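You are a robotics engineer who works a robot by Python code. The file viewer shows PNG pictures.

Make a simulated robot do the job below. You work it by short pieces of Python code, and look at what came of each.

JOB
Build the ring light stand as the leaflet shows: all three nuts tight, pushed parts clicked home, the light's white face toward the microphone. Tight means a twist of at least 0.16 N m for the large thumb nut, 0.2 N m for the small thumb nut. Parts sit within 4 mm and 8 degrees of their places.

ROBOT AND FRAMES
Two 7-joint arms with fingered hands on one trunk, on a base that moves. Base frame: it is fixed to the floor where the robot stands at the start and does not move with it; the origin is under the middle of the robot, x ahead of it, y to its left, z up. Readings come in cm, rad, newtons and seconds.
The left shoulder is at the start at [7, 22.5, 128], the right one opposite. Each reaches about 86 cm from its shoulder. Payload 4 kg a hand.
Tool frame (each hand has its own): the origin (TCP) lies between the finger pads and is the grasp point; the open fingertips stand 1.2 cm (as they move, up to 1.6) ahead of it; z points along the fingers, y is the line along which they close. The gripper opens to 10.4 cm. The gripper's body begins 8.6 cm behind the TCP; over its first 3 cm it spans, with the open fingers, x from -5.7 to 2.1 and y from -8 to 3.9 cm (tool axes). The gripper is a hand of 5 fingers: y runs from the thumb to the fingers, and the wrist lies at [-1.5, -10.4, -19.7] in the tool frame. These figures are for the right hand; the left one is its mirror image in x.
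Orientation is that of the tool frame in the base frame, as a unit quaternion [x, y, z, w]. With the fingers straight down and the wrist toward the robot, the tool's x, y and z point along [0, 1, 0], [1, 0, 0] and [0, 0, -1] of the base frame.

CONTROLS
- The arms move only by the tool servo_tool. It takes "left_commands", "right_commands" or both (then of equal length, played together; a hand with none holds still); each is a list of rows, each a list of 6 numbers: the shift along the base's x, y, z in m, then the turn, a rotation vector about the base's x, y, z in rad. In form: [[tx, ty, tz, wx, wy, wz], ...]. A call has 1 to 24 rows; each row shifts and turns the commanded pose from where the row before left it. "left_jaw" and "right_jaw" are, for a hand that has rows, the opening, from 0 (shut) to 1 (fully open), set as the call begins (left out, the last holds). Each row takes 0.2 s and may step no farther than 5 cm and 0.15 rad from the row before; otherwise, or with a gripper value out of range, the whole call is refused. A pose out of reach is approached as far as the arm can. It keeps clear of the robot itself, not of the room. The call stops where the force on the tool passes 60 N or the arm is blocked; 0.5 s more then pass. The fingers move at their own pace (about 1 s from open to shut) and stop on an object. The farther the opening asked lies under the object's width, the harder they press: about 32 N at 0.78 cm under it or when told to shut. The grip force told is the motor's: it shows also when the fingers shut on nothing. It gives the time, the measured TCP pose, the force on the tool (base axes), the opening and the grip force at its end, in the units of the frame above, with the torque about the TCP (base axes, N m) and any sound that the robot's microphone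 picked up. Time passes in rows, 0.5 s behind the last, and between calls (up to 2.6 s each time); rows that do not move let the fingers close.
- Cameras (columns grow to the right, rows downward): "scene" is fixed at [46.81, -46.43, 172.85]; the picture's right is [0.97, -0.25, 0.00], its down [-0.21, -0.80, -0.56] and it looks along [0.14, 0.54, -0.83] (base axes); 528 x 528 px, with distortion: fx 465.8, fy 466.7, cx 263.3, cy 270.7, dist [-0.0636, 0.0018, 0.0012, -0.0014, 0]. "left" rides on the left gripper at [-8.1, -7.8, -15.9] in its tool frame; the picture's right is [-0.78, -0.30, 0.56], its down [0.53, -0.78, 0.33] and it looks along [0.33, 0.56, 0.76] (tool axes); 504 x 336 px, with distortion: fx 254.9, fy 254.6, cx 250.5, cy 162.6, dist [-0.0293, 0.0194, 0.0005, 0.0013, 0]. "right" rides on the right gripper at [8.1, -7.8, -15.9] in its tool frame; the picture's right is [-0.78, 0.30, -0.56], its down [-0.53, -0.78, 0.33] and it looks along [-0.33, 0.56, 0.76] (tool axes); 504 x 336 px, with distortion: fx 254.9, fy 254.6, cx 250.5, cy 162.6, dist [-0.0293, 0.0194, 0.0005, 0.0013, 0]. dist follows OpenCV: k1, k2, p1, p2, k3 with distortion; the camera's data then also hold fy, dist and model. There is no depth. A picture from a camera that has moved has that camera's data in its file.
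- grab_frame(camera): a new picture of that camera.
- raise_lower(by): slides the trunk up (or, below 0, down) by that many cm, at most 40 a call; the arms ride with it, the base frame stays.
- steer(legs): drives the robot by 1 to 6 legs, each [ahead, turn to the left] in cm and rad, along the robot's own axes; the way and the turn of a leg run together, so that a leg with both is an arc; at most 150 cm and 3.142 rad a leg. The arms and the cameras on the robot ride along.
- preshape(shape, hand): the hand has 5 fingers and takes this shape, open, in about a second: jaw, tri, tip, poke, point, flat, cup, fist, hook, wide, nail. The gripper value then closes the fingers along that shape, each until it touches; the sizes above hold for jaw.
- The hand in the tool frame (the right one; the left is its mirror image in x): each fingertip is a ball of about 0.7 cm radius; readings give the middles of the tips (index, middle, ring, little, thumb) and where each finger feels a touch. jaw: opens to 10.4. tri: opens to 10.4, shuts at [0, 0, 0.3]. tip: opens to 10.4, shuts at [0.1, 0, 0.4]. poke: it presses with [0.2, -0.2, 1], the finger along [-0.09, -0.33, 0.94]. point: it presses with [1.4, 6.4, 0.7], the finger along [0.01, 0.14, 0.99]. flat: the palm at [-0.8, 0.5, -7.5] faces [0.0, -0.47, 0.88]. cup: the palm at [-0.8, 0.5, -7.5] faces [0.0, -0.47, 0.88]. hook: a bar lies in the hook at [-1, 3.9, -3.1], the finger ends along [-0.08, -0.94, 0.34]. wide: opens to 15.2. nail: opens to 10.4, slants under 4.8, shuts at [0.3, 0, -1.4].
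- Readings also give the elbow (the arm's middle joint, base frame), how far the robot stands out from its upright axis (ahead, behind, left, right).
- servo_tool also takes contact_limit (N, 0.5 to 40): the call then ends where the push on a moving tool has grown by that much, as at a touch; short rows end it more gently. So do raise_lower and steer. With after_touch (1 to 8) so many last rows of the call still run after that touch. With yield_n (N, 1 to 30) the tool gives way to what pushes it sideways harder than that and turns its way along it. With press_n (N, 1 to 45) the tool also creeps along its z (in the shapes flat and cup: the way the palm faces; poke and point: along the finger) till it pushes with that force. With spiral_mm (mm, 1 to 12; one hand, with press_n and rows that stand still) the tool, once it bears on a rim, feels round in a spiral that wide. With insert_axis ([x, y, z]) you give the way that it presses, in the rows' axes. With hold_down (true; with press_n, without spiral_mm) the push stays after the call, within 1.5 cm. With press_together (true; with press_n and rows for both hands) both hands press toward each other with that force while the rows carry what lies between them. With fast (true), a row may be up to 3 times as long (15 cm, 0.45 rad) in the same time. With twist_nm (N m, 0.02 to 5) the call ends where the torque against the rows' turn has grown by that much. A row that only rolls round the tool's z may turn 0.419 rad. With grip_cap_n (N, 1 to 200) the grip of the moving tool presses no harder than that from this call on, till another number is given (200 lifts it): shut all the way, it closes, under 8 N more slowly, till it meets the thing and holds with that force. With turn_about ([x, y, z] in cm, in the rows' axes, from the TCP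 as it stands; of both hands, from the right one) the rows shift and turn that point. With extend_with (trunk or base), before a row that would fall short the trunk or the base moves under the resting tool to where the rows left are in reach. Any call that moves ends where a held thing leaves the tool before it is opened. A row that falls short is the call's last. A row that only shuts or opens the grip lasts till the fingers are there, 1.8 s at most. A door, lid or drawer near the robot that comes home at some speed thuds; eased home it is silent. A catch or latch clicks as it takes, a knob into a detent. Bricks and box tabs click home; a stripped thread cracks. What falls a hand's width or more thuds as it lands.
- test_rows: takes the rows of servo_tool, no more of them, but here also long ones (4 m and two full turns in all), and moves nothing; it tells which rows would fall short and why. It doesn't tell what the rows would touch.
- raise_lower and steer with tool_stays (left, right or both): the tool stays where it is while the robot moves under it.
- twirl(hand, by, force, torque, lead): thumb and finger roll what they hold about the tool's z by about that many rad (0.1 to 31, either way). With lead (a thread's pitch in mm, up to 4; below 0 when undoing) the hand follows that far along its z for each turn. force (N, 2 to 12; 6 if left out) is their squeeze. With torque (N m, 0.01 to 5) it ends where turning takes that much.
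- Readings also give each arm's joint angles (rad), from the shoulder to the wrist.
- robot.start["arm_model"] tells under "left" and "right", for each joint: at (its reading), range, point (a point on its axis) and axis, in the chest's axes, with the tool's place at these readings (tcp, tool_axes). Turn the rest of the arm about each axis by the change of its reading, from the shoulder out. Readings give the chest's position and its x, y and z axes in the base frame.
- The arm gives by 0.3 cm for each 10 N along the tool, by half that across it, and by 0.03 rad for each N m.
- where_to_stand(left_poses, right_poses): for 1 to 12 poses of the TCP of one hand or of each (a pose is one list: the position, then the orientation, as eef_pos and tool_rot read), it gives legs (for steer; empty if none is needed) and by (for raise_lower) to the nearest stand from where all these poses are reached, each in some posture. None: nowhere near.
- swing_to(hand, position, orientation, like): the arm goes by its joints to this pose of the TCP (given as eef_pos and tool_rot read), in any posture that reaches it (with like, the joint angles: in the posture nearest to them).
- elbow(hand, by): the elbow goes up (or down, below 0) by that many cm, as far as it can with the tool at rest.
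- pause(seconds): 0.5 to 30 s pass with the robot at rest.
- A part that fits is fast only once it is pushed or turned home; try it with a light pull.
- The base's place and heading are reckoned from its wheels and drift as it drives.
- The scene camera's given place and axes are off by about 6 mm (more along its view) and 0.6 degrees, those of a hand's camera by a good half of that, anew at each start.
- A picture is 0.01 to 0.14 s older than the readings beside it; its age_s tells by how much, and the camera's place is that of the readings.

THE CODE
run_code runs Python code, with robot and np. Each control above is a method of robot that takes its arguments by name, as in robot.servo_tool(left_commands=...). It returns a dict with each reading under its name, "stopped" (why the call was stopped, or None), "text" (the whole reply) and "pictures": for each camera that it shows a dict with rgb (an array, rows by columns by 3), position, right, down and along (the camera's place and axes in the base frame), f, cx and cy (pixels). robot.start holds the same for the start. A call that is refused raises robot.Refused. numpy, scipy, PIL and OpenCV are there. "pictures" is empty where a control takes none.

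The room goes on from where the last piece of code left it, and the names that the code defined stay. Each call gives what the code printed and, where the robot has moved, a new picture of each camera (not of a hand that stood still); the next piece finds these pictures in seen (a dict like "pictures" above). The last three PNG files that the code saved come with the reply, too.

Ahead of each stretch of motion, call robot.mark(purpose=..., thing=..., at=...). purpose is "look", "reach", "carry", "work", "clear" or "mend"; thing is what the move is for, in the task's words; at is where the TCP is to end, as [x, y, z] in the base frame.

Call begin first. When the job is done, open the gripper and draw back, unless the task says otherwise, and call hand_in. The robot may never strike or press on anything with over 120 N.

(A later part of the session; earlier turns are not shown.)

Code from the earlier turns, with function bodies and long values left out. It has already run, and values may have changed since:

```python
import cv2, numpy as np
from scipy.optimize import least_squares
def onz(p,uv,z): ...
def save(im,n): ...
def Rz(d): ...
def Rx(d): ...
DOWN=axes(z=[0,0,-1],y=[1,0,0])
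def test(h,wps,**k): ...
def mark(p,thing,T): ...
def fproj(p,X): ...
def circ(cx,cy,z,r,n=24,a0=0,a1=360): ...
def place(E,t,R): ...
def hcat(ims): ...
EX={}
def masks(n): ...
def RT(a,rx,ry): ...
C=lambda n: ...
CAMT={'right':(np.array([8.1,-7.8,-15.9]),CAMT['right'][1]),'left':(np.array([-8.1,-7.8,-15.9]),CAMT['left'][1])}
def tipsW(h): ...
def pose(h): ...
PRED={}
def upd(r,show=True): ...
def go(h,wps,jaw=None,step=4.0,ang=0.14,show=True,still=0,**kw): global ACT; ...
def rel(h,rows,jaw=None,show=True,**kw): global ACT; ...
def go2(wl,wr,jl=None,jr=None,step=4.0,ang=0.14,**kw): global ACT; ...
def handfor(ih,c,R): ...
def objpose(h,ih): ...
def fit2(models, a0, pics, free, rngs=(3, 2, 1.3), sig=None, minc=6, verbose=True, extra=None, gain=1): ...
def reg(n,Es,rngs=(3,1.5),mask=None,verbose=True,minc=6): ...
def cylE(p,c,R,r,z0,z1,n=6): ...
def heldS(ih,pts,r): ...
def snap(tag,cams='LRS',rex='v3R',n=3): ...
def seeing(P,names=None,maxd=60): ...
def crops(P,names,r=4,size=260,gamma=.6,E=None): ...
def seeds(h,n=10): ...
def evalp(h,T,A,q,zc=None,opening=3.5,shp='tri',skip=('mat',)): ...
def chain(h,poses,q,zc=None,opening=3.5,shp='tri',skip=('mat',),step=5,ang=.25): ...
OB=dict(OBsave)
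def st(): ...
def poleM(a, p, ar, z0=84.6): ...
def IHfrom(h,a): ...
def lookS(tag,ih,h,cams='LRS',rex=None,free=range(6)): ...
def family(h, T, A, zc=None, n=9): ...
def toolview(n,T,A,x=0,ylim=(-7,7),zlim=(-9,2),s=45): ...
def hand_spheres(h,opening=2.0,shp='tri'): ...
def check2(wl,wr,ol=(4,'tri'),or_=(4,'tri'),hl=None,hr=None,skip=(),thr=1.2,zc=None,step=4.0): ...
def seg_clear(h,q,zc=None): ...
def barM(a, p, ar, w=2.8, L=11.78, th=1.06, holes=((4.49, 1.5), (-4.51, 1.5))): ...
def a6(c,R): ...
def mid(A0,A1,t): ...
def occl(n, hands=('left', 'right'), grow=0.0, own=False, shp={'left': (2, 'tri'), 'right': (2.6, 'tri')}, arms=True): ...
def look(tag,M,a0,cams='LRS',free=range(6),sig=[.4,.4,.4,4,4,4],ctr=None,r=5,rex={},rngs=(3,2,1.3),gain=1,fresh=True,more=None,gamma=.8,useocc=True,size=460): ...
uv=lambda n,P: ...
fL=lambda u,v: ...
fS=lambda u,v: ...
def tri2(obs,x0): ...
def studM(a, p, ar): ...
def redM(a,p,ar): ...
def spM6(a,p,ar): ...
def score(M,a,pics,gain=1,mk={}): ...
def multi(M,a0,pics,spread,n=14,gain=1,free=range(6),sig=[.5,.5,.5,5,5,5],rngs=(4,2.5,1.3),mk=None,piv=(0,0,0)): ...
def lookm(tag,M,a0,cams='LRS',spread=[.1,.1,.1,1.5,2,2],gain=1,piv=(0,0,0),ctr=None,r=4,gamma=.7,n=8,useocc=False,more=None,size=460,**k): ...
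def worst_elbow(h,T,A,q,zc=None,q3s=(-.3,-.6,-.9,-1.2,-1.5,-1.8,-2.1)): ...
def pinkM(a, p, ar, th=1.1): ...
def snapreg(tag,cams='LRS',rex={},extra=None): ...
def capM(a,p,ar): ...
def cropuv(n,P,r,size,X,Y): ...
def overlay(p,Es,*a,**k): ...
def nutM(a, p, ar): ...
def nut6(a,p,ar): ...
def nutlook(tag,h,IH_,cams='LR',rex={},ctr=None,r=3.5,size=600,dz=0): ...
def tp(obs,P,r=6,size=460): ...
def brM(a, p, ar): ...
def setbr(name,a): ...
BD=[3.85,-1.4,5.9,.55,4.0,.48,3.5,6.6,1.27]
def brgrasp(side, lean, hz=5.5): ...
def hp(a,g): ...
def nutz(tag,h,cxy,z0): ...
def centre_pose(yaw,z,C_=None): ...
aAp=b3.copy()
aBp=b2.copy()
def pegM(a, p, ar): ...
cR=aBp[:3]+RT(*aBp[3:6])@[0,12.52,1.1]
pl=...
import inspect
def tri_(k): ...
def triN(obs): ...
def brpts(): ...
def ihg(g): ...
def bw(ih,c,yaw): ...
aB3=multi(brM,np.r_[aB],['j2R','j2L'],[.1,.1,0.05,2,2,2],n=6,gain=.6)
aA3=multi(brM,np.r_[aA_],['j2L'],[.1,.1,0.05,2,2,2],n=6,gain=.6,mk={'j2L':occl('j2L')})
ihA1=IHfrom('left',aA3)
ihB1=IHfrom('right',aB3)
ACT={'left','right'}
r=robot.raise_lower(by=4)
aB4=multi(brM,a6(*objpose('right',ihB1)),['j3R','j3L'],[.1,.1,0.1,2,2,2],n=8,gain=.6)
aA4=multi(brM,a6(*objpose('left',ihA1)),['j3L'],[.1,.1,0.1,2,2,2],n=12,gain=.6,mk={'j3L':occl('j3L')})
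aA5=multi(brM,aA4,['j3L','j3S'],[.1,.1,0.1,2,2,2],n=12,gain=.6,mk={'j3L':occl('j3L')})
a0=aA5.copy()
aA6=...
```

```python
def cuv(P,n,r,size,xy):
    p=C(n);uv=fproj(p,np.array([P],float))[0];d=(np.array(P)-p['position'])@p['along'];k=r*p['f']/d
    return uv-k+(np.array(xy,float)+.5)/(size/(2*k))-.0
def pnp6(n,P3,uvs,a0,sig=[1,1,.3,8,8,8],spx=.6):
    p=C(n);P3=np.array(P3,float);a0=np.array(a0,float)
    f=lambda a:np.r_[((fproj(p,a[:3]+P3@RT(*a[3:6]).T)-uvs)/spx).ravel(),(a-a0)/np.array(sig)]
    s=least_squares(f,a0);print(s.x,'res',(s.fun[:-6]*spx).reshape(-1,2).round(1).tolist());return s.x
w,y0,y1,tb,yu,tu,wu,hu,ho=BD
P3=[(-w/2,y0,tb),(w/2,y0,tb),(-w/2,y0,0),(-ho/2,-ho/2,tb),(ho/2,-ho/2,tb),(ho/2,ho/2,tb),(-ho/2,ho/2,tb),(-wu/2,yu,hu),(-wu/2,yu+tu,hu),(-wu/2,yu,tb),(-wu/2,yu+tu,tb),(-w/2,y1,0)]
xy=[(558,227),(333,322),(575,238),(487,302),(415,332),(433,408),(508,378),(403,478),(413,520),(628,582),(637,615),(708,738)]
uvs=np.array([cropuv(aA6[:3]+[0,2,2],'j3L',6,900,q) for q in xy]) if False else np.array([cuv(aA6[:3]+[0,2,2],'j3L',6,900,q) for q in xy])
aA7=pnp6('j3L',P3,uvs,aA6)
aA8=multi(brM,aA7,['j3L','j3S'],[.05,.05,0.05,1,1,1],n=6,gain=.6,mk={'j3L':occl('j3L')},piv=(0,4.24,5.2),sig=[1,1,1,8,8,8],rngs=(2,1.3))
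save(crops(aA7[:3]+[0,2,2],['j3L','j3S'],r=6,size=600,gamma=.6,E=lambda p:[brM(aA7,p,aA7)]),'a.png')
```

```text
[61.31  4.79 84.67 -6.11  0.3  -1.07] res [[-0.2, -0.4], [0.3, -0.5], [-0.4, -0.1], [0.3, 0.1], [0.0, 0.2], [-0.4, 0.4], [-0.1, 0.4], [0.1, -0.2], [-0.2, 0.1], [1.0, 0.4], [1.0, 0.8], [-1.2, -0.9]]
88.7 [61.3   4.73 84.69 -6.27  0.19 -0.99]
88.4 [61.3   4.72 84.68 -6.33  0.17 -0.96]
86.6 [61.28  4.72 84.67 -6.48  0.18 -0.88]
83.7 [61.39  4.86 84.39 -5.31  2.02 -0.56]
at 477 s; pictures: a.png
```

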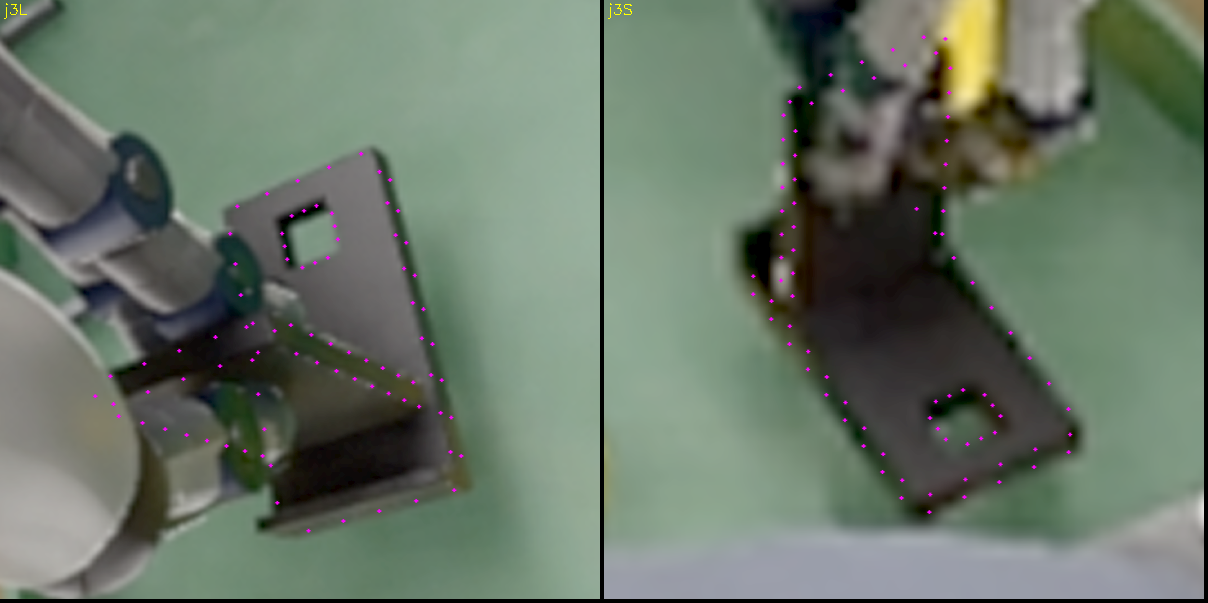

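```python
ihA=IHfrom('left',aA8);ihB=IHfrom('right',aB4)
hA=heldS(ihA,brpts(),.3);hB=heldS(ihB,brpts(),.3)
def bw(ih,c,yaw,rx=0,ry=0): return handfor(ih,c,RT(yaw,rx,ry))
for k in list(OB):
    if k.startswith('brA') or k.startswith('brB'): OB.pop(k)
wl=[bw(ihA,[60,6,90],5),bw(ihA,[56,8.5,97],35),bw(ihA,[48.5,10,99],75),bw(ihA,[44.4,9.99,98.2],92.2),bw(ihA,[44.34,9.99,96.8],92.2)]
wr=[bw(ihB,[62.5,-19,91],-72),bw(ihB,[59.5,-19,98],-40),bw(ihB,[54,-18,103.5],10),bw(ihB,[48,-16,104],60),bw(ihB,[45.4,-15.2,103],90,3),bw(ihB,[45.33,-15.2,101.5],92.2,3)]
q=check2(wl,wr,(.3,'tri'),(.3,'tri'),hA,hB,thr=2.0)
test('left',wl);test('right',wr)
print(wl[-1],wr[-1])
```

```text
n 25 between (np.float64(10.6), 22)
  left err 0.00 q [ 0.65  0.6  -1.25  2.29  0.16 -1.83  1.51] elbow [ 25.  39. 115.]
  right err 0.00 q [ 1.46  0.72 -1.78  1.67  2.16 -1.53 -2.35] elbow [ 33. -43. 134.]
     ('left', 'studL') (0.6, 24, [-0.4, 2.8, 5.3])
     ('right', 'pinkR') (1.8, 24, [1.0, -3.7, 4.9])
     ('right', 'studR') (0.6, 24, [1.0, -3.7, 4.9])
every row is in reach
left fingertips at the last pose, as now bent (base frame): [[52.4, 22.5, 102.0], [51.8, 24.1, 102.0], [49.9, 25.0, 108.9], [49.2, 25.9, 109.4], [50.7, 22.5, 102.1]]
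every row is in reach
right fingertips at the last pose, as now bent (base frame): [[60.3, -1.4, 106.3], [59.7, 0.2, 106.8], [61.1, 0.3, 113.8], [60.9, 1.3, 114.6], [61.6, -0.2, 106.6]]
(array([ 40.47,   9.8 , 102.36]), array([[-0.22,  0.98,  0.01],
       [ 0.98,  0.22, -0.02],
       [-0.02,  0.  , -1.  ]])) (array([ 40.82, -15.49, 106.92]), array([[-0.04, -1.  , -0.03],
       [-0.96,  0.03,  0.27],
       [-0.27,  0.04, -0.96]]))
at 477 s; pictures: scene
```

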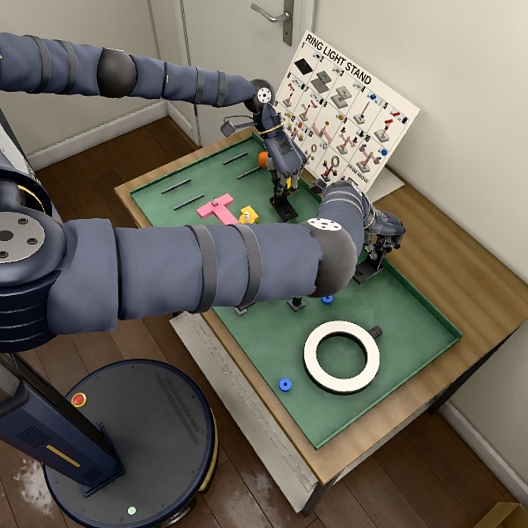

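```python
mark('carry','black brackets',wl[-1][0])
r=go2(wl,wr)
snap('j4','LRS',rex=None,n=4)
print(a6(*objpose('left',ihA)),a6(*objpose('right',ihB)))
```

```text
t 483.2 stopped: None | chest z 137.51
  left [ 40.47   9.83 102.43] y [0.98 0.22 0.  ] z [ 0.01 -0.02 -1.  ] F [ 0.73  0.27 -0.1 ] M [-0.02 -0.    0.  ] w 0.01 g 10.0 
    q [ 0.72  0.61 -1.31  2.29  0.21 -1.82  1.57]
  right [ 40.76 -15.41 106.94] y [-1.    0.03  0.04] z [-0.03  0.27 -0.96] F [-0.05 -0.73  0.2 ] M [-0.03 -0.01  0.02] w 0.07 g 10.3 
    q [ 1.47  0.72 -1.78  1.66  2.17 -1.53 -2.35]
  > left_touch: [[-0.72, -0.08, 0.37], [1.05, 0.05, 0.27], -, -, [0.01, -0.53, 0.36]]
  > right_touch: [[0.94, 0.11, 0.38], [-0.96, 0.14, 0.37], -, -, [0.13, -0.54, 0.33]]
  > left joints allow a turn about the tool's z of: [4.887, -0.175]
  > right joints allow a turn about the tool's z of: [1.92, -1.047]
[44.33 10.02 96.87 92.12  0.03  0.06] [ 45.26 -15.12 101.51  92.16   3.     0.12]
at 483 s; pictures: scene, right, left
```

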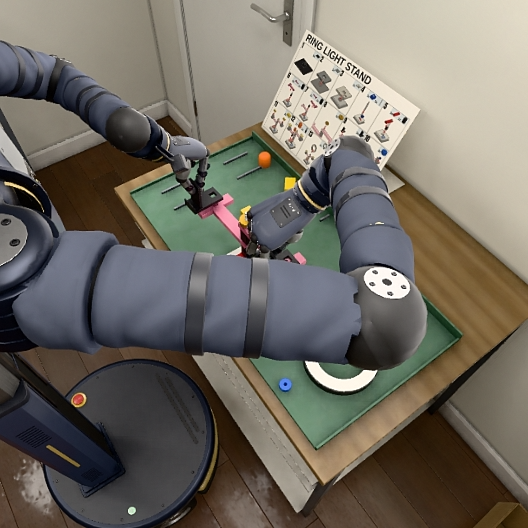

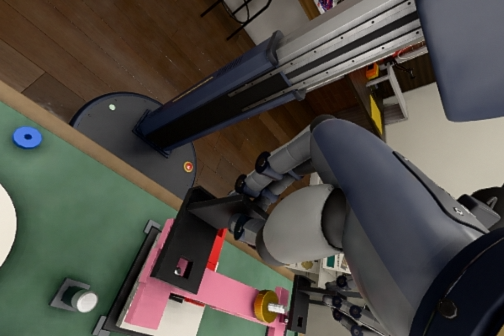

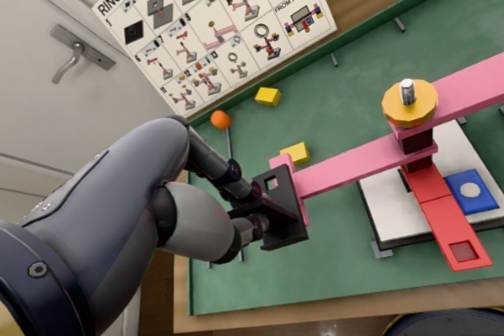

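```python
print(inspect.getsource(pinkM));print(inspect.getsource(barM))
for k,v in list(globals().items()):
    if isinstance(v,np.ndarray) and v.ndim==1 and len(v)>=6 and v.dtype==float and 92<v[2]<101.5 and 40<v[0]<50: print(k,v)
for k in 'LR':EX['j4'+k]=EX['j0'+k].copy()
pA=a6(*objpose('left',ihA));pB=a6(*objpose('right',ihB))
save(crops(pA[:3]+[-1,0,0],['j4L','j4R','j4S'],r=5,size=460,gamma=.6,E=lambda p:[brM(pA,p,pA),pegM(pl,p,pl)]),'a.png')
pr_=np.r_[cR,2.2,3,0,pl[6:]]
save(crops(pB[:3]+[-1,0,0],['j4R'],r=5,size=700,gamma=.6,E=lambda p:[brM(pB,p,pB),pegM(pr_,p,pr_)]),'b.png')
```

```text
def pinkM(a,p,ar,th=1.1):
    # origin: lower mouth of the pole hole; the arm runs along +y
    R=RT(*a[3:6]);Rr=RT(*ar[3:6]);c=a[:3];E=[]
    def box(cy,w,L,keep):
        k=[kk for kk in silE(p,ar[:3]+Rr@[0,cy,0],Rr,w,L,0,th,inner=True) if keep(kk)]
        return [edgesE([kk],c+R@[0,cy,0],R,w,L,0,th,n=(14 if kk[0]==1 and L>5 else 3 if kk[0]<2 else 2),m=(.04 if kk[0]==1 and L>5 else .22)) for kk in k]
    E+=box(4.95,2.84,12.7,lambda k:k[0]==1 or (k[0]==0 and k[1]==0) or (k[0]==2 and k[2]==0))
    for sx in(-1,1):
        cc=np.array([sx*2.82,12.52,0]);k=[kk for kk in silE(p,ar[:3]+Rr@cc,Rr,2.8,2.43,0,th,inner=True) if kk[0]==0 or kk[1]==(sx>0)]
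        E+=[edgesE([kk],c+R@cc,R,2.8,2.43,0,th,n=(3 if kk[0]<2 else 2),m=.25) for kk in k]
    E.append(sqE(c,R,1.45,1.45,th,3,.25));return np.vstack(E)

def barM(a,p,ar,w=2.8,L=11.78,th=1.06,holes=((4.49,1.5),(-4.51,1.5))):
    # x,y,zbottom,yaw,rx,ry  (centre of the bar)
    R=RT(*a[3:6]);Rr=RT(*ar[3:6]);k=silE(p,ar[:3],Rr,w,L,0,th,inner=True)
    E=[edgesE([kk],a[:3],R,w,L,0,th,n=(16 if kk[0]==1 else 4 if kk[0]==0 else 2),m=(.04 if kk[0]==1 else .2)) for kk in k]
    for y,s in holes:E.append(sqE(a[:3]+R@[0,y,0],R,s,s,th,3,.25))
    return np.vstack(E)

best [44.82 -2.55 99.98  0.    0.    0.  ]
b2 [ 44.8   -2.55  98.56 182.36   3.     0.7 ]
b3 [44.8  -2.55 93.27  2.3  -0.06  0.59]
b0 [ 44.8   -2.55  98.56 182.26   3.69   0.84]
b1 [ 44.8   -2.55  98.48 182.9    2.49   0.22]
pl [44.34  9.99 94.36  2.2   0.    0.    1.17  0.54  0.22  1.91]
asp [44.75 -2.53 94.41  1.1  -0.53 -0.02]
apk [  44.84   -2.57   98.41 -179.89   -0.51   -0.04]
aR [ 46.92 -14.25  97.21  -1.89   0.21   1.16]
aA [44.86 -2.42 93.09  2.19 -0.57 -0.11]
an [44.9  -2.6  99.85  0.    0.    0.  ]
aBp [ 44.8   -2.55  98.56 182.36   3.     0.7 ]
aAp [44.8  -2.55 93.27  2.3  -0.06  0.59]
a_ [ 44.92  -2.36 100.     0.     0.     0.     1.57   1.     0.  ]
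at 483 s; pictures: a.png, b.png
```

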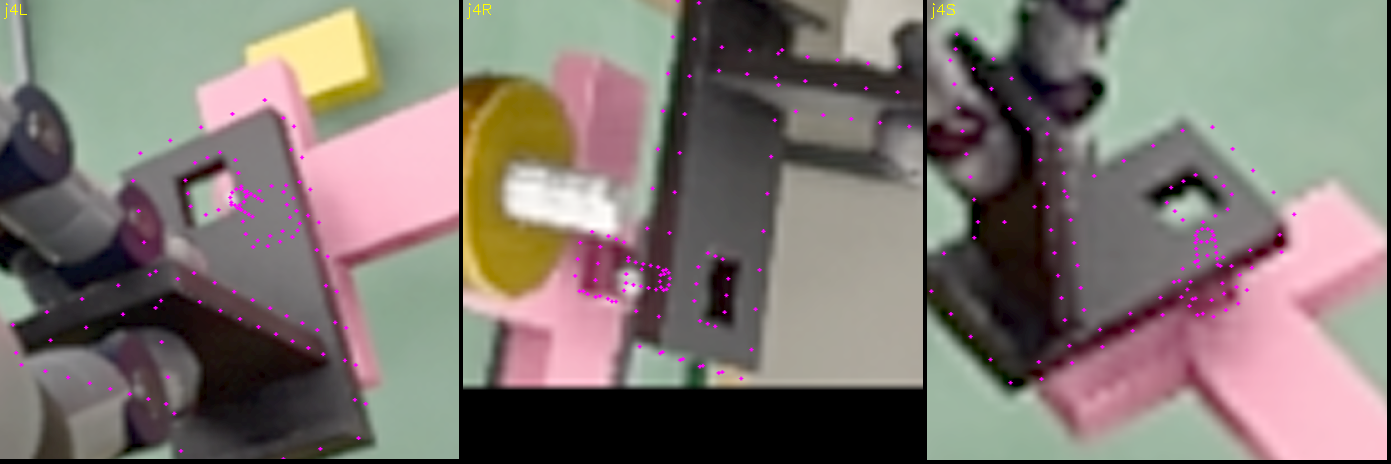

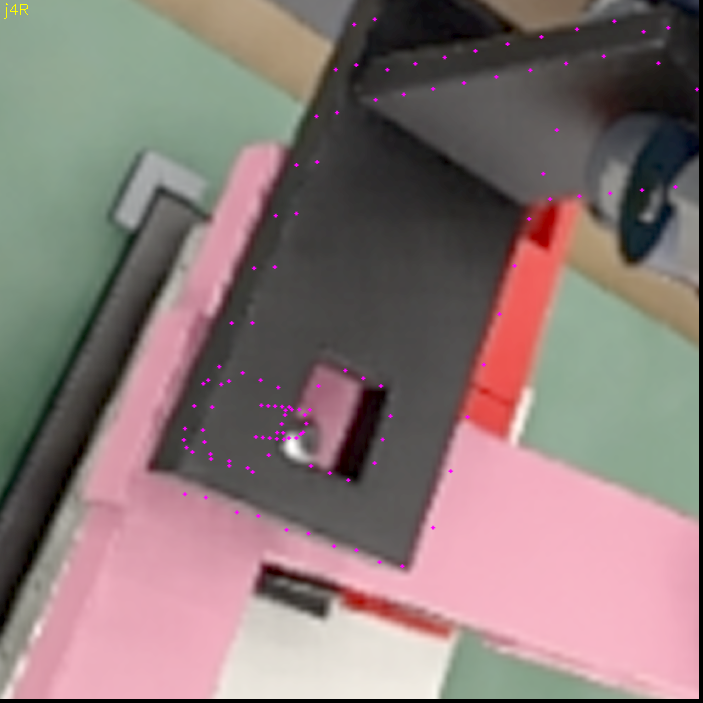

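```python
def mask_obj(n,S):
    p=C(n);m=occl(n).copy()
    d=(S[:,:3]-p['position'])@p['along'];k=d>3
    for (u,v),r_,dd in zip(fproj(p,S[k,:3]),S[k,3],d[k]):cv2.circle(m,(int(u),int(v)),int(r_*p['f']/dd+.5),1,-1)
    return m
def brS(a,r=.45):
    P=[[x,y,.3] for x in np.linspace(-1.7,1.7,7) for y in np.linspace(-1.2,5.7,13)]+[[x,4.25,z] for x in np.linspace(-1.5,1.5,6) for z in np.linspace(1,6.4,10)]
    return np.c_[a[:3]+np.array(P)@RT(*a[3:6]).T,np.full(len(P),r)]
for n in('j4L','j4R','j4S'):
    m=mask_obj(n,np.vstack([brS(pA,.6),brS(pB,.6)]))
    Es=[pinkM(aAp,C(n),aAp),pinkM(aBp,C(n),aBp)]
    if n[-1]=='S': EX[n]=np.zeros(6) if EX.get('j3S') is None else EX['j3S']
    if n[-1]!='S': reg(n,Es+st(),rngs=(3,1.5,1.2),mask=m)
save(hcat([overlay(C(n),[pinkM(aAp,C(n),aAp),pinkM(aBp,C(n),aBp)]+st(),2.,box=b) for n,b in(('j4L',(240,20,504,300)),('j4R',(60,170,360,336)))]),'a.png')
```

```text
reg j4L [ 0.03 -0.06 -0.05  0.06  0.19  0.05] 158 0.2
reg j4R [-0.1  -0.22 -0.13  0.18  0.18 -0.12] 84 0.25
at 483 s; pictures: a.png
```

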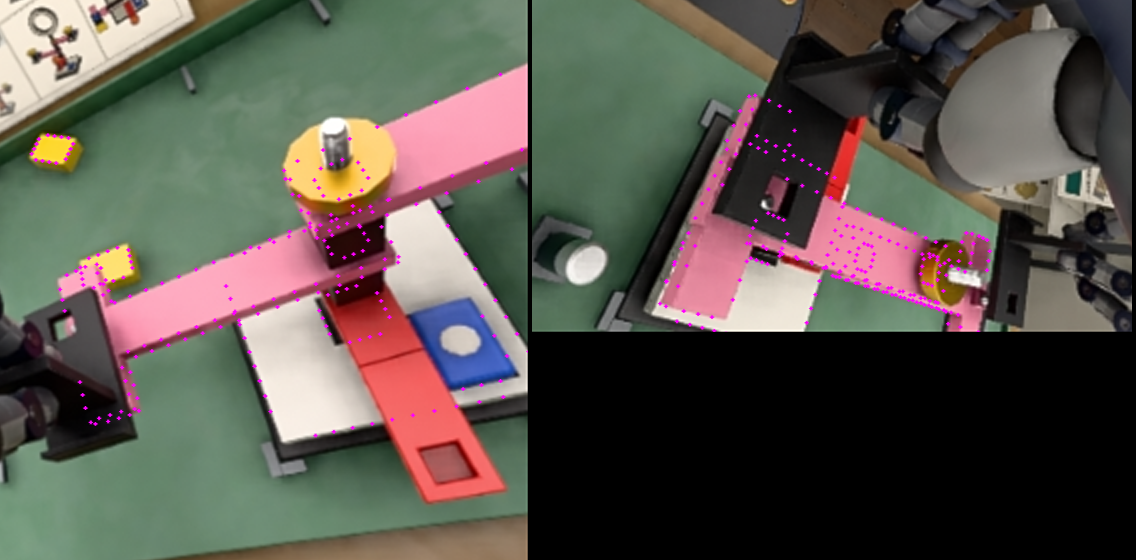

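```python
mk={n:occl(n) for n in('j4L','j4R','j4S')}
mk['j4R']=mask_obj('j4R',np.array([[44.8,-2.55,z,r_] for z,r_ in((100.5,1.9),(101.5,.5),(102.2,.5),(102.8,.5))]))
cA=multi(brM,pA,['j4L','j4R','j4S'],[.1,.1,0.1,2,3,3],n=14,gain=.6,mk={'j4R':masks('j4R')} if False else None,piv=(0,4.24,5.2),sig=[1,1,1,8,8,8])
cB=multi(brM,pB,['j4R'],[.1,.1,0.1,2,2,2],n=12,gain=.6,piv=(0,4.24,5.2),sig=[.3,.3,.3,5,5,5])
mkp={n:mask_obj(n,np.vstack([brS(cA,.5),brS(cB,.5)])) for n in('j4L','j4R')}
bB=multi(pinkM,aBp,['j4R','j4L'],[.05,.05,0.05,1,1,1],n=8,mk=mkp,sig=[.1,.1,.1,3,3,3])
prn=np.r_[bB[:3]+RT(*bB[3:6])@[0,12.54,1.1],bB[3]-180,bB[4],bB[5],pl[6:]];print(prn)
save(crops(cA[:3]+[-1,0,0],['j4L','j4R','j4S'],r=5,size=460,gamma=.6,E=lambda p:[brM(cA,p,cA),pegM(pl,p,pl)]),'a.png')
save(crops(cB[:3]+[0,2,-1],['j4R'],r=7,size=900,gamma=.6,E=lambda p:[brM(cB,p,cB),pegM(prn,p,prn),pinkM(bB,p,bB)]),'b.png')
save(crops([44.8,-2.55,99],['j4L','j4R'],r=4,size=600,gamma=.6),'c.png')
```

```text
143.5 [44.1  10.16 96.84 93.91  1.14  1.94]
142.5 [44.11 10.15 96.84 93.84  1.14  1.94]
142.5 [44.11 10.15 96.84 93.71  1.22  1.97]
142.5 [44.11 10.15 96.84 93.78  1.21  1.96]
42.5 [ 45.13 -15.57 101.6   89.93   1.73  -0.12]
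42.4 [ 45.13 -15.58 101.62  90.12   1.75   0.05]
42.3 [ 45.12 -15.57 101.61  90.1    1.7    0.02]
41.7 [ 45.13 -15.51 101.54  89.36   1.41  -0.96]
50.4 [ 44.79  -2.55  98.48 182.33   2.19   1.86]
50.4 [ 44.8   -2.55  98.49 182.32   2.21   1.75]
50.1 [ 44.79  -2.55  98.49 182.36   2.23   1.99]
50.1 [ 44.79  -2.55  98.49 182.36   2.22   2.02]
[ 45.34 -15.11  99.09   2.33   2.19   1.86   1.17   0.54   0.22   1.91]
at 483 s; pictures: a.png, b.png, c.png
```

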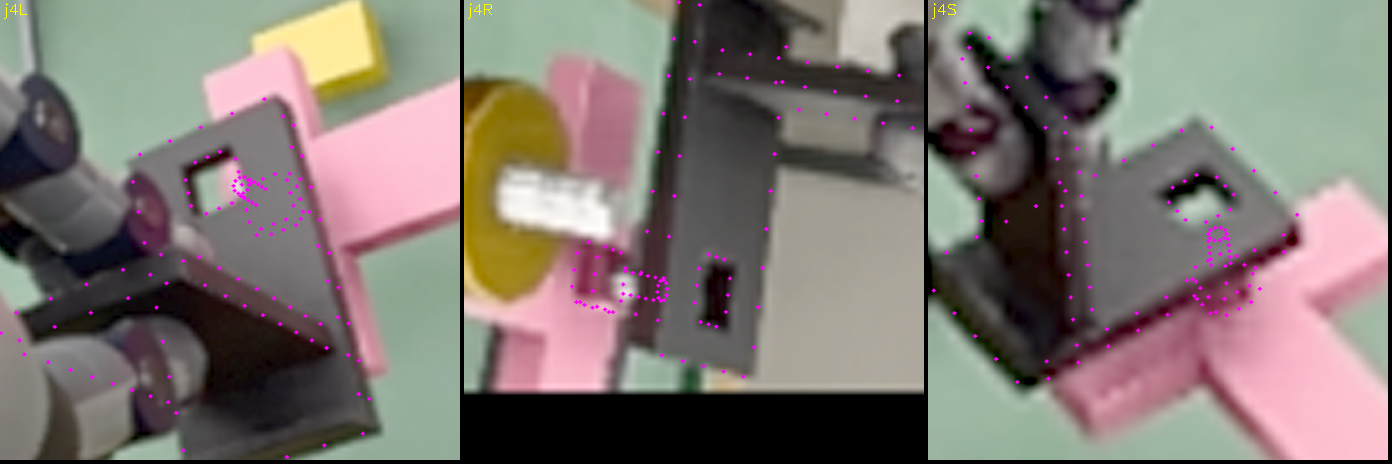

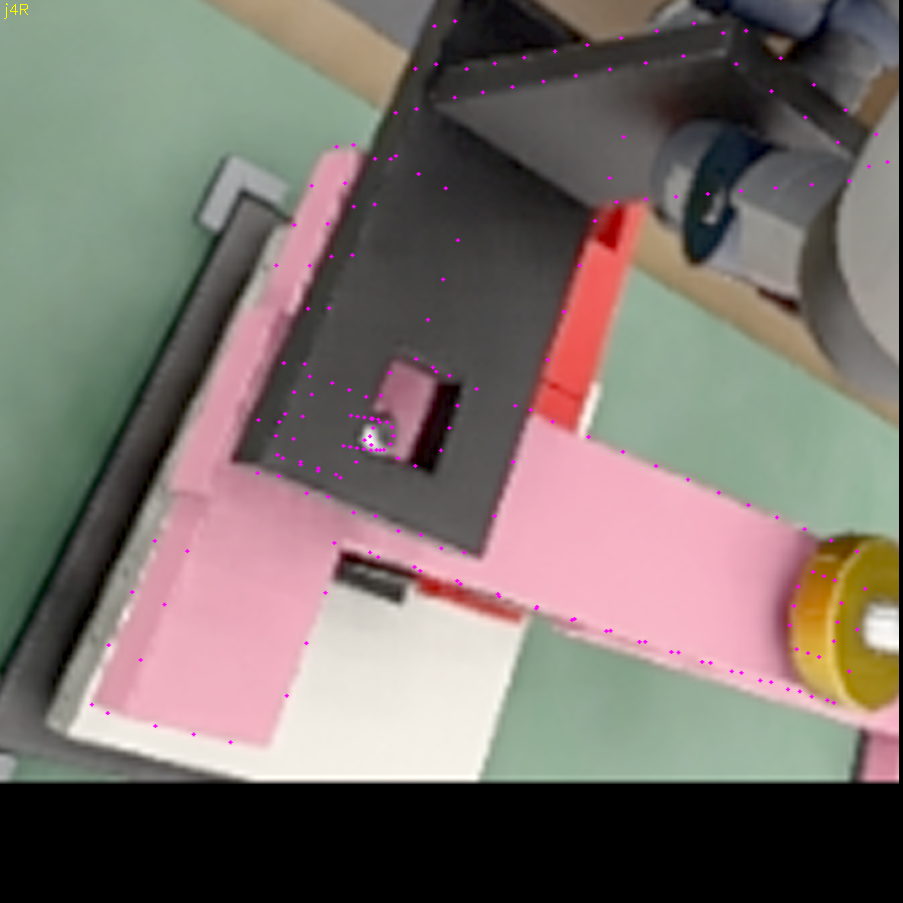

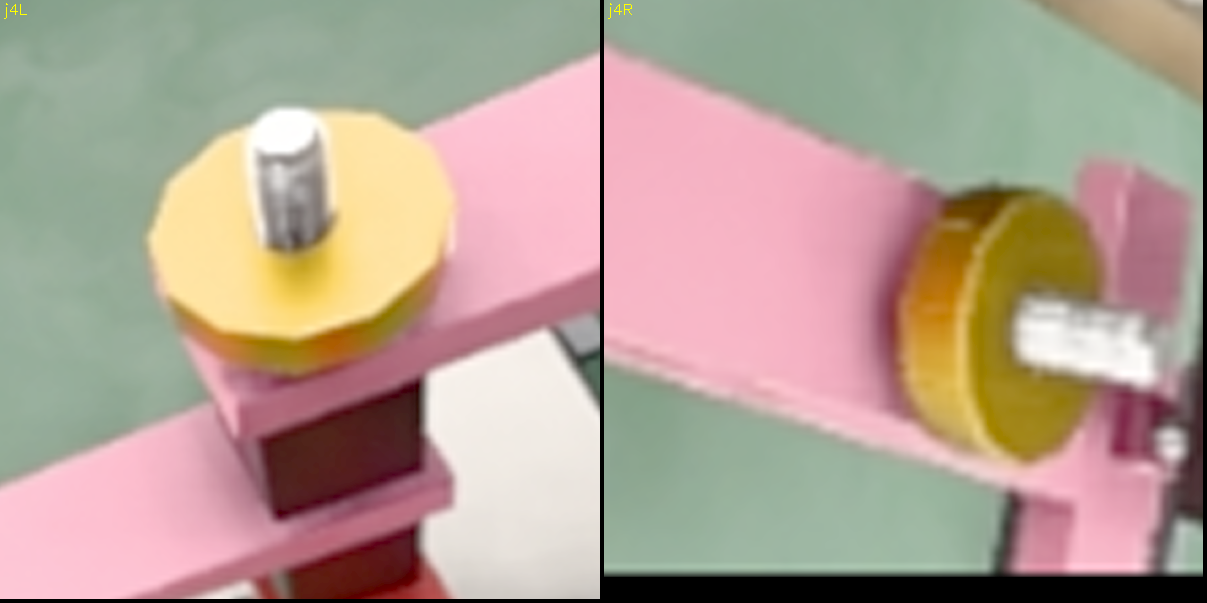

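```python
ihA=IHfrom('left',cA);ihB=IHfrom('right',cB)
w1=bw(ihA,[44.36,9.99,96.6],92.2,0,.6);w2=bw(ihA,[44.36,9.99,95.08],92.2,0,.6)
mark('carry','black bracket onto the left peg',w2[0])
r=go('left',[w1,(w2[0],w2[1],.6)],contact_limit=3)
snap('j5','LRS',rex=None,n=4);EX['j5R']=EX['j4R'];EX['j5L']=EX['j4L'].copy()
pA=a6(*objpose('left',ihA));print(pA)
reg('j5L',[pinkM(aAp,C('j5L'),aAp),pinkM(bB,C('j5L'),bB)]+st(),rngs=(3,1.5,1.2),mask=mask_obj('j5L',brS(pA,.6)))
cA=multi(brM,pA,['j5L','j5R','j5S'],[.1,.1,0.1,2,2,2],n=10,gain=.6,piv=(0,4.24,5.2),sig=[1,1,1,8,8,8])
save(crops(cA[:3]+[-.5,0,0],['j5L','j5R','j5S'],r=3.5,size=460,gamma=.6,E=lambda p:[brM(cA,p,cA),pegM(pl,p,pl)]),'a.png')
save(crops(cA[:3]+[0,0,0],['j5L','j5R','j5S'],r=2.2,size=460,gamma=.6),'b.png')
```

```text
t 484.4 stopped: None | chest z 137.51
  left [ 40.21   9.84 100.42] y [0.98 0.19 0.02] z [ 0.03 -0.04 -1.  ] F [-0.54  1.15 -0.5 ] M [ 0.03 -0.05 -0.01] w 0.04 g 9.8 
    q [ 0.68  0.65 -1.34  2.27  0.13 -1.72  1.57]
  > left_touch: [[-0.84, -0.16, 0.37], [1.02, 0.22, 0.42], -, -, [-0.11, -0.57, 0.32]]
  > right_touch: [[0.91, 0.15, 0.41], [-1.03, 0.08, 0.47], -, -, [0.11, -0.53, 0.32]]
  > left joints allow a turn about the tool's z of: [4.887, -0.349]
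[43.98  9.94 94.91 92.21  0.05  0.61]
reg j5L [ 0.08 -0.03 -0.03  0.16 -0.01 -0.19] 148 0.26
140.5 [44.19  9.74 95.1  90.58 -0.3   0.1 ]
133.6 [44.17  9.73 95.16 90.77  0.78 -1.07]
126.3 [44.17  9.71 95.23 90.59  2.2  -2.19]
123.4 [44.17  9.67 95.26 90.26  2.26 -2.3 ]
at 484 s; pictures: scene, left, a.png, b.png
```

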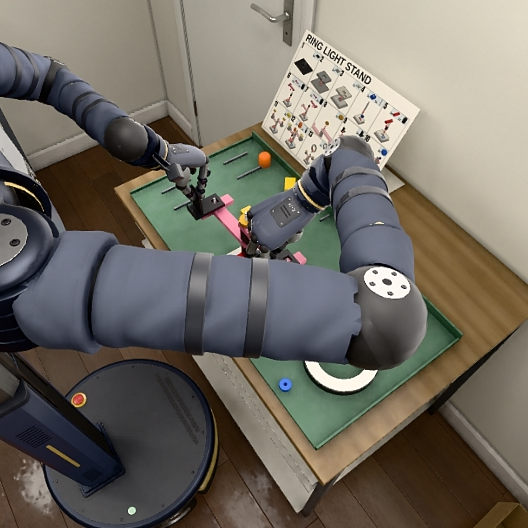

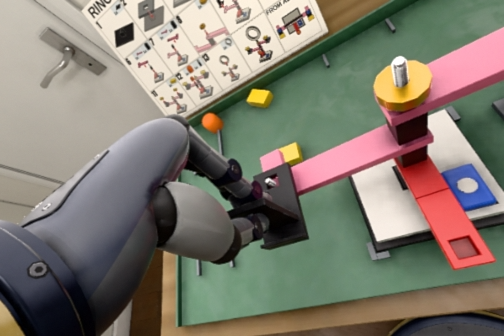

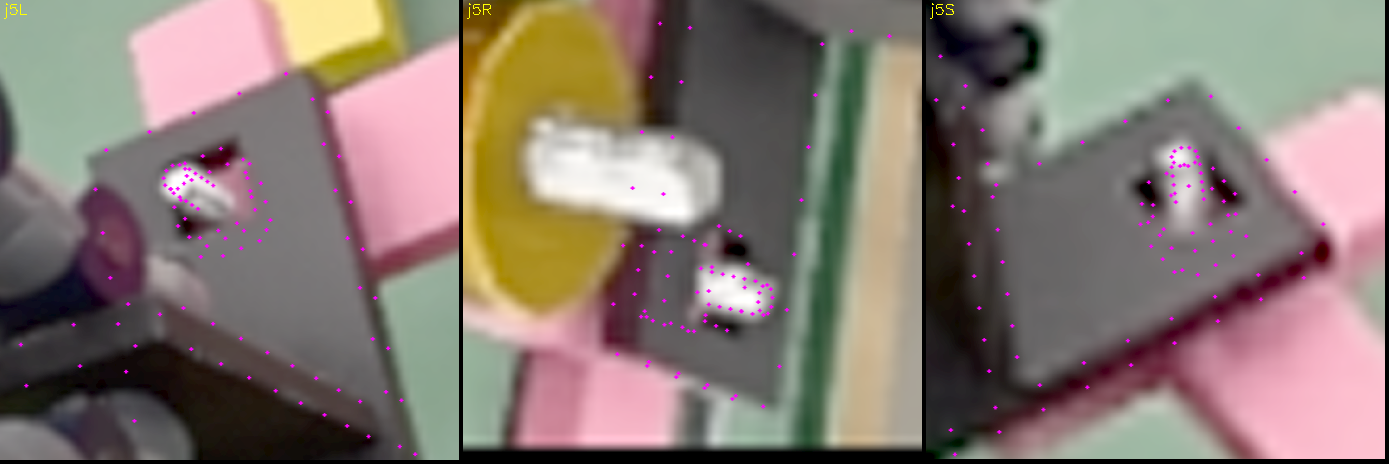

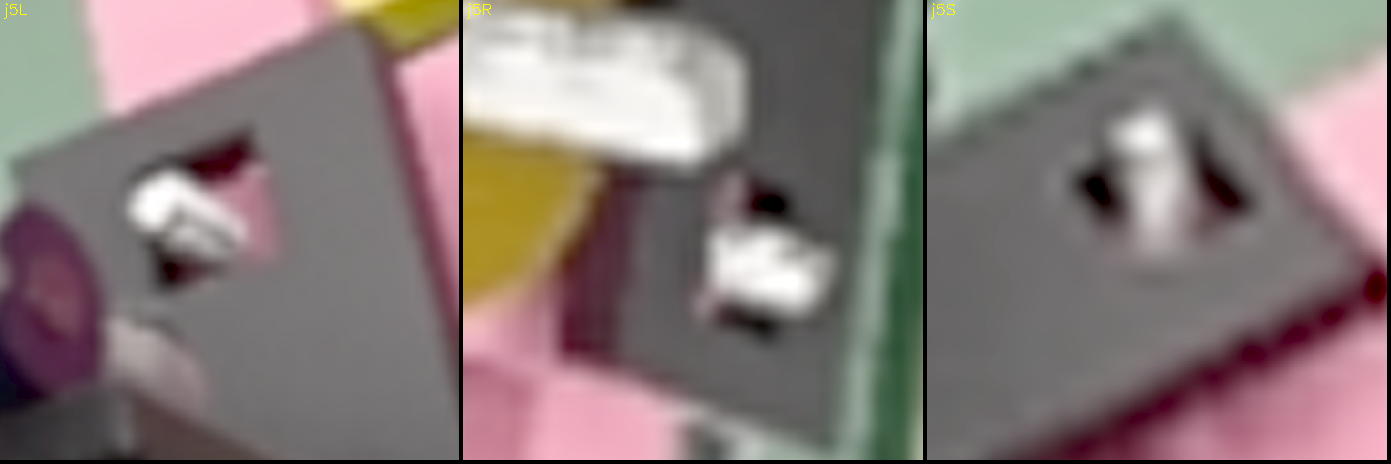

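```python
def studtopM(a,p,ar):
    R=RT(*a[3:6]);return np.vstack([cylE(p,a[:3],R,a[6],-.65,-.08,n=4),place(circ(0,0,0,a[6]*.95,12),a[:3],R)])
s0=np.r_[pl[:2],pl[2]+1.91,0,0,0,.27]
sL=multi(studtopM,s0,['j5L','j5R','j5S'],[.06,.06,.06,0,0,0],n=8,free=[0,1,2,6],sig=[.3,.3,.3,.1],rngs=(2,1.3));print(sL)
for pics in(['j5L','j5R'],['j5L','j5S'],['j5R','j5S']):
    print(pics,fit2(brM,cA,pics,range(6),rngs=(2,1.3),gain=.6,verbose=False),fit2(studtopM,sL,pics,[0,1,2],rngs=(2,1.3),verbose=False)[:3])
save(crops(cA[:3]+[0,0,0.5],['j5L','j5R','j5S'],r=2.2,size=460,gamma=.6,E=lambda p:[brM(cA,p,cA),studtopM(sL,p,sL)]),'a.png')
```

```text
45.5 [44.3   9.98 96.1   0.    0.    0.  ]
45.5 [44.3   9.97 96.12  0.    0.    0.  ]
45.5 [44.3   9.98 96.12  0.    0.    0.  ]
45.5 [44.3   9.98 96.12  0.    0.    0.  ]
[44.3   9.98 96.1   0.    0.    0.    0.27]
['j5L', 'j5R'] [44.21  9.73 95.1  90.46 -0.46  0.03] [44.31  9.98 96.06]
['j5L', 'j5S'] [44.1   9.65 95.29 90.78 -0.47  0.02] [44.2   9.89 96.35]
['j5R', 'j5S'] [44.19  9.91 95.01 90.67  1.01  0.25] [44.3  10.06 96.01]
at 484 s; pictures: a.png
```

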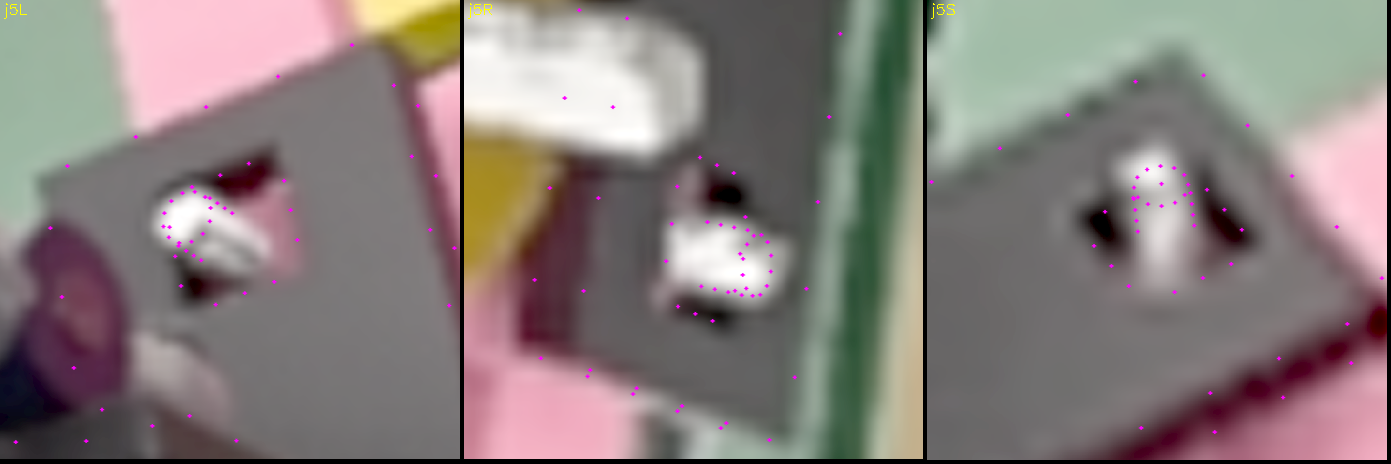

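```python
P=cA[:3]+[0,0,.5]
ob_=[('j5L',cropuv('j5L',P,2.2,460,185,219)),('j5R',cropuv('j5R',P,2.2,460,306,274)),('j5S',cropuv('j5S',P,2.2,460,222,172))]
print(triN(ob_),triN(ob_[:2]),triN([ob_[0],ob_[2]]),triN(ob_[1:]))
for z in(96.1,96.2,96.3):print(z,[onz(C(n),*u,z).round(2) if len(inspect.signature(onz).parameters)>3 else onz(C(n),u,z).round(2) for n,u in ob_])
save(crops(P,['j5L','j5R'],r=1.6,size=680,gamma=1.6),'a.png')
```

```text
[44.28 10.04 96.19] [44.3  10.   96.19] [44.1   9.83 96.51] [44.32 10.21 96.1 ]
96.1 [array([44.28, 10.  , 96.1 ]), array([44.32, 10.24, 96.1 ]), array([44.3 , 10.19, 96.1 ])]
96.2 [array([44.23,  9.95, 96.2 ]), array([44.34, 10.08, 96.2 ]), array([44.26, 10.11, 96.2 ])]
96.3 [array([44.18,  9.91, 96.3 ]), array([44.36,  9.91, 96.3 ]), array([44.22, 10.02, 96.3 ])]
at 484 s; pictures: a.png
```

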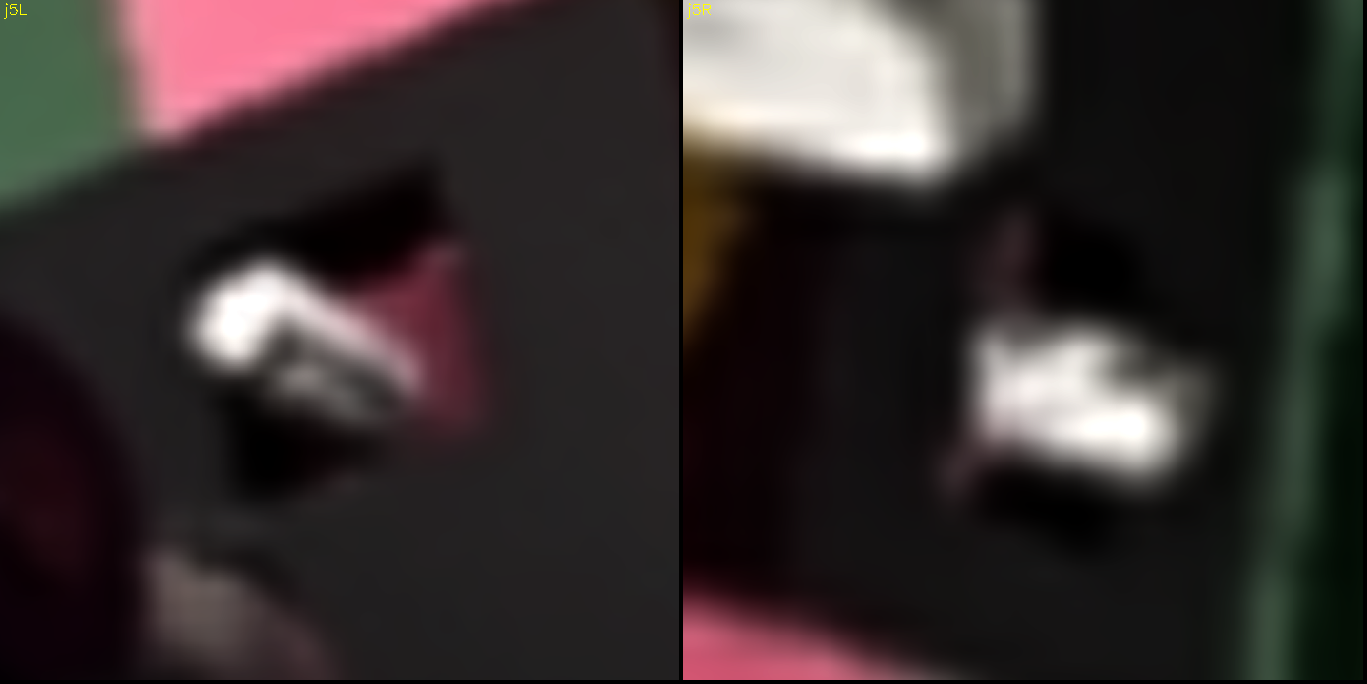

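```python
mark('carry','black bracket onto the left peg',pose('left')[0]+[.1,.25,-.75])
piv=cA[:3]-pose('left')[0]
r=rel('left',[[.05,.13,0,0,0,.014],[.05,.12,0,0,0,.014],[0,0,0]]+[[0,0,-.15]]*6,turn_about=piv,contact_limit=2.5)
snap('j6','LRS',rex=None,n=4);EX['j6R']=EX['j4R'];EX['j6L']=EX['j5L'].copy()
ihA=ihA
pA=cA.copy();pA[:3]=[44.3,10,94.6];pA[3]=92
reg('j6L',[pinkM(aAp,C('j6L'),aAp),pinkM(bB,C('j6L'),bB)]+st(),rngs=(3,1.5,1.2),mask=mask_obj('j6L',brS(pA,.6)))
cA=multi(brM,pA,['j6L','j6R','j6S'],[.1,.1,0.2,2,2,2],n=14,gain=.6,piv=(0,4.24,5.2),sig=[1,1,1,8,8,8])
save(crops(cA[:3]+[-1.5,0,0],['j6L','j6R','j6S'],r=4.5,size=460,gamma=.6,E=lambda p:[brM(cA,p,cA),pegM(pl,p,pl)]),'a.png')
save(crops(cA[:3]+[0,0,0],['j6L','j6R','j6S'],r=2.2,size=460,gamma=.6),'b.png')
```

```text
t 486.7 stopped: None | chest z 137.6
  left [40.63  9.9  99.73] y [0.98 0.22 0.02] z [ 0.03 -0.04 -1.  ] F [-1.55  0.14  1.  ] M [-0.02 -0.02  0.02] w 0.04 g 10.6 
    q [ 0.68  0.64 -1.36  2.24  0.13 -1.71  1.6 ]
  > left_touch: [[-0.79, -0.1, 0.45], [1.07, 0.14, 0.35], -, -, [-0.1, -0.62, 0.31]]
  > right_touch: [[0.9, 0.09, 0.4], [-1.01, 0.01, 0.39], -, -, [0.14, -0.5, 0.33]]
  > left joints allow a turn about the tool's z of: [4.887, -0.349]
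reg j6L [-0.06 -0.05 -0.04  0.06 -0.09  0.04] 150 0.27
144.0 [44.48  9.93 94.28 93.23 -2.07  0.29]
144.0 [44.48  9.93 94.28 93.27 -2.11  0.28]
143.8 [44.48  9.93 94.29 93.24 -2.06  0.27]
143.8 [44.48  9.94 94.28 93.2  -1.99  0.28]
at 487 s; pictures: scene, left, a.png, b.png
```

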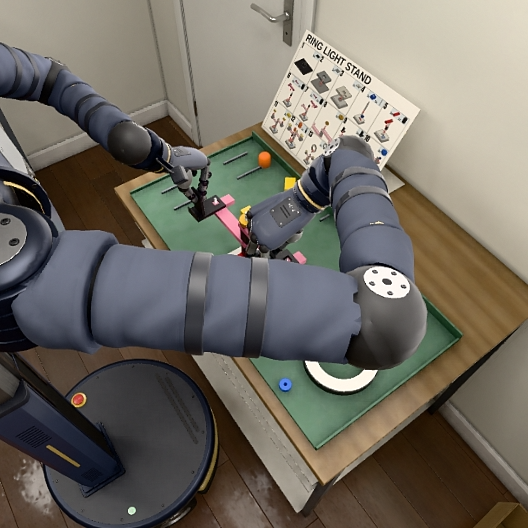

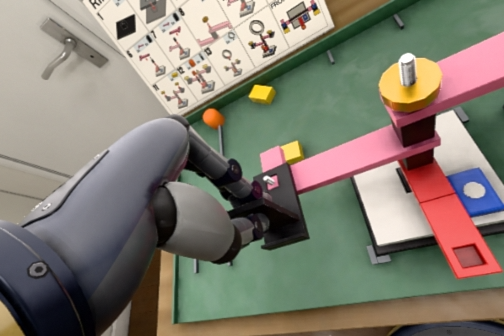

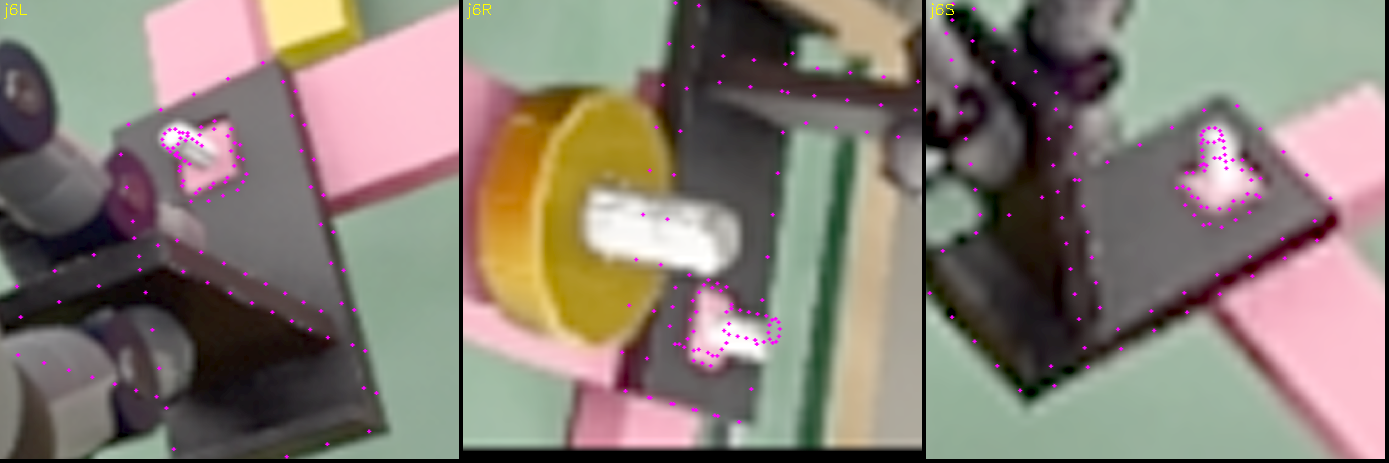

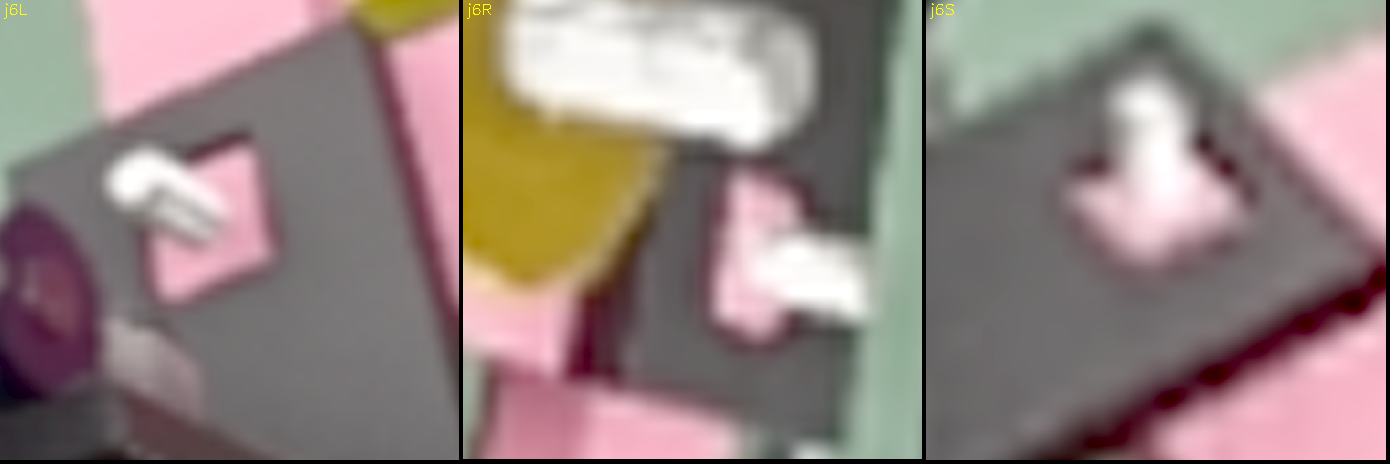

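```python
aAseat=np.array([44.4,9.97,94.33,92.5,0,.3]);setbr('brA',aAseat)
def camview(h,T,A,P):
    c,M=CAMT[h];pos=T+A@c;r_,d_,al=(A@M).T;d=np.array(P,float)-pos;z=d@al
    return pos.round(1),np.array([250.5+255*(d@r_)/z,162.6+255*(d@d_)/z]).round(),round(float(np.linalg.norm(d)),1)
T,A=pose('left')
for Tt,ln in(([53,9,102],-30),([53,6,103],-25),([54,9,100],-30),([54,10,101],-35)):
    At=Rz(-90)@Rx(ln)@DOWN
    for lbl,AA in(('a',Rz(-90)@Rx(ln)@DOWN),('b',Rx(ln)@Rz(-90)@DOWN)):
        print(Tt,ln,lbl,AA[:,2].round(2),camview('left',np.array(Tt,float),AA,[45.3,-15.1,100]),camview('left',np.array(Tt,float),AA,[54.7,12.3,82])[1])
```

```text
[53, 9, 102] -30 a [-0.5  -0.   -0.87] (array([ 53.9,  16.8, 119.8]), array([255.,  43.]), 38.5) [262. 297.]
[53, 9, 102] -30 b [ 0.   -0.5  -0.87] (array([ 44.9,  23.7, 111.9]), array([304.,  86.]), 40.6) [370. 367.]
[53, 6, 103] -25 a [-0.42 -0.   -0.91] (array([ 52.4,  13.8, 120.8]), array([264.,  57.]), 36.3) [283. 317.]
[53, 6, 103] -25 b [ 0.   -0.42 -0.91] (array([ 44.9,  19.8, 114.1]), array([304.,  86.]), 37.6) [381. 387.]
[54, 9, 100] -30 a [-0.5  -0.   -0.87] (array([ 54.9,  16.8, 117.8]), array([261.,  27.]), 37.8) [268. 292.]
[54, 9, 100] -30 b [ 0.   -0.5  -0.87] (array([ 45.9,  23.7, 109.9]), array([302.,  71.]), 40.0) [370. 356.]
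[54, 10, 101] -35 a [-0.57 -0.   -0.82] (array([ 56.5,  17.8, 118.7]), array([259.,  36.]), 39.4) [254. 289.]
[54, 10, 101] -35 b [ 0.   -0.57 -0.82] (array([ 45.9,  25.5, 109.6]), array([313.,  87.]), 41.7) [376. 367.]
at 487 s; pictures: none, as the robot has not moved
```

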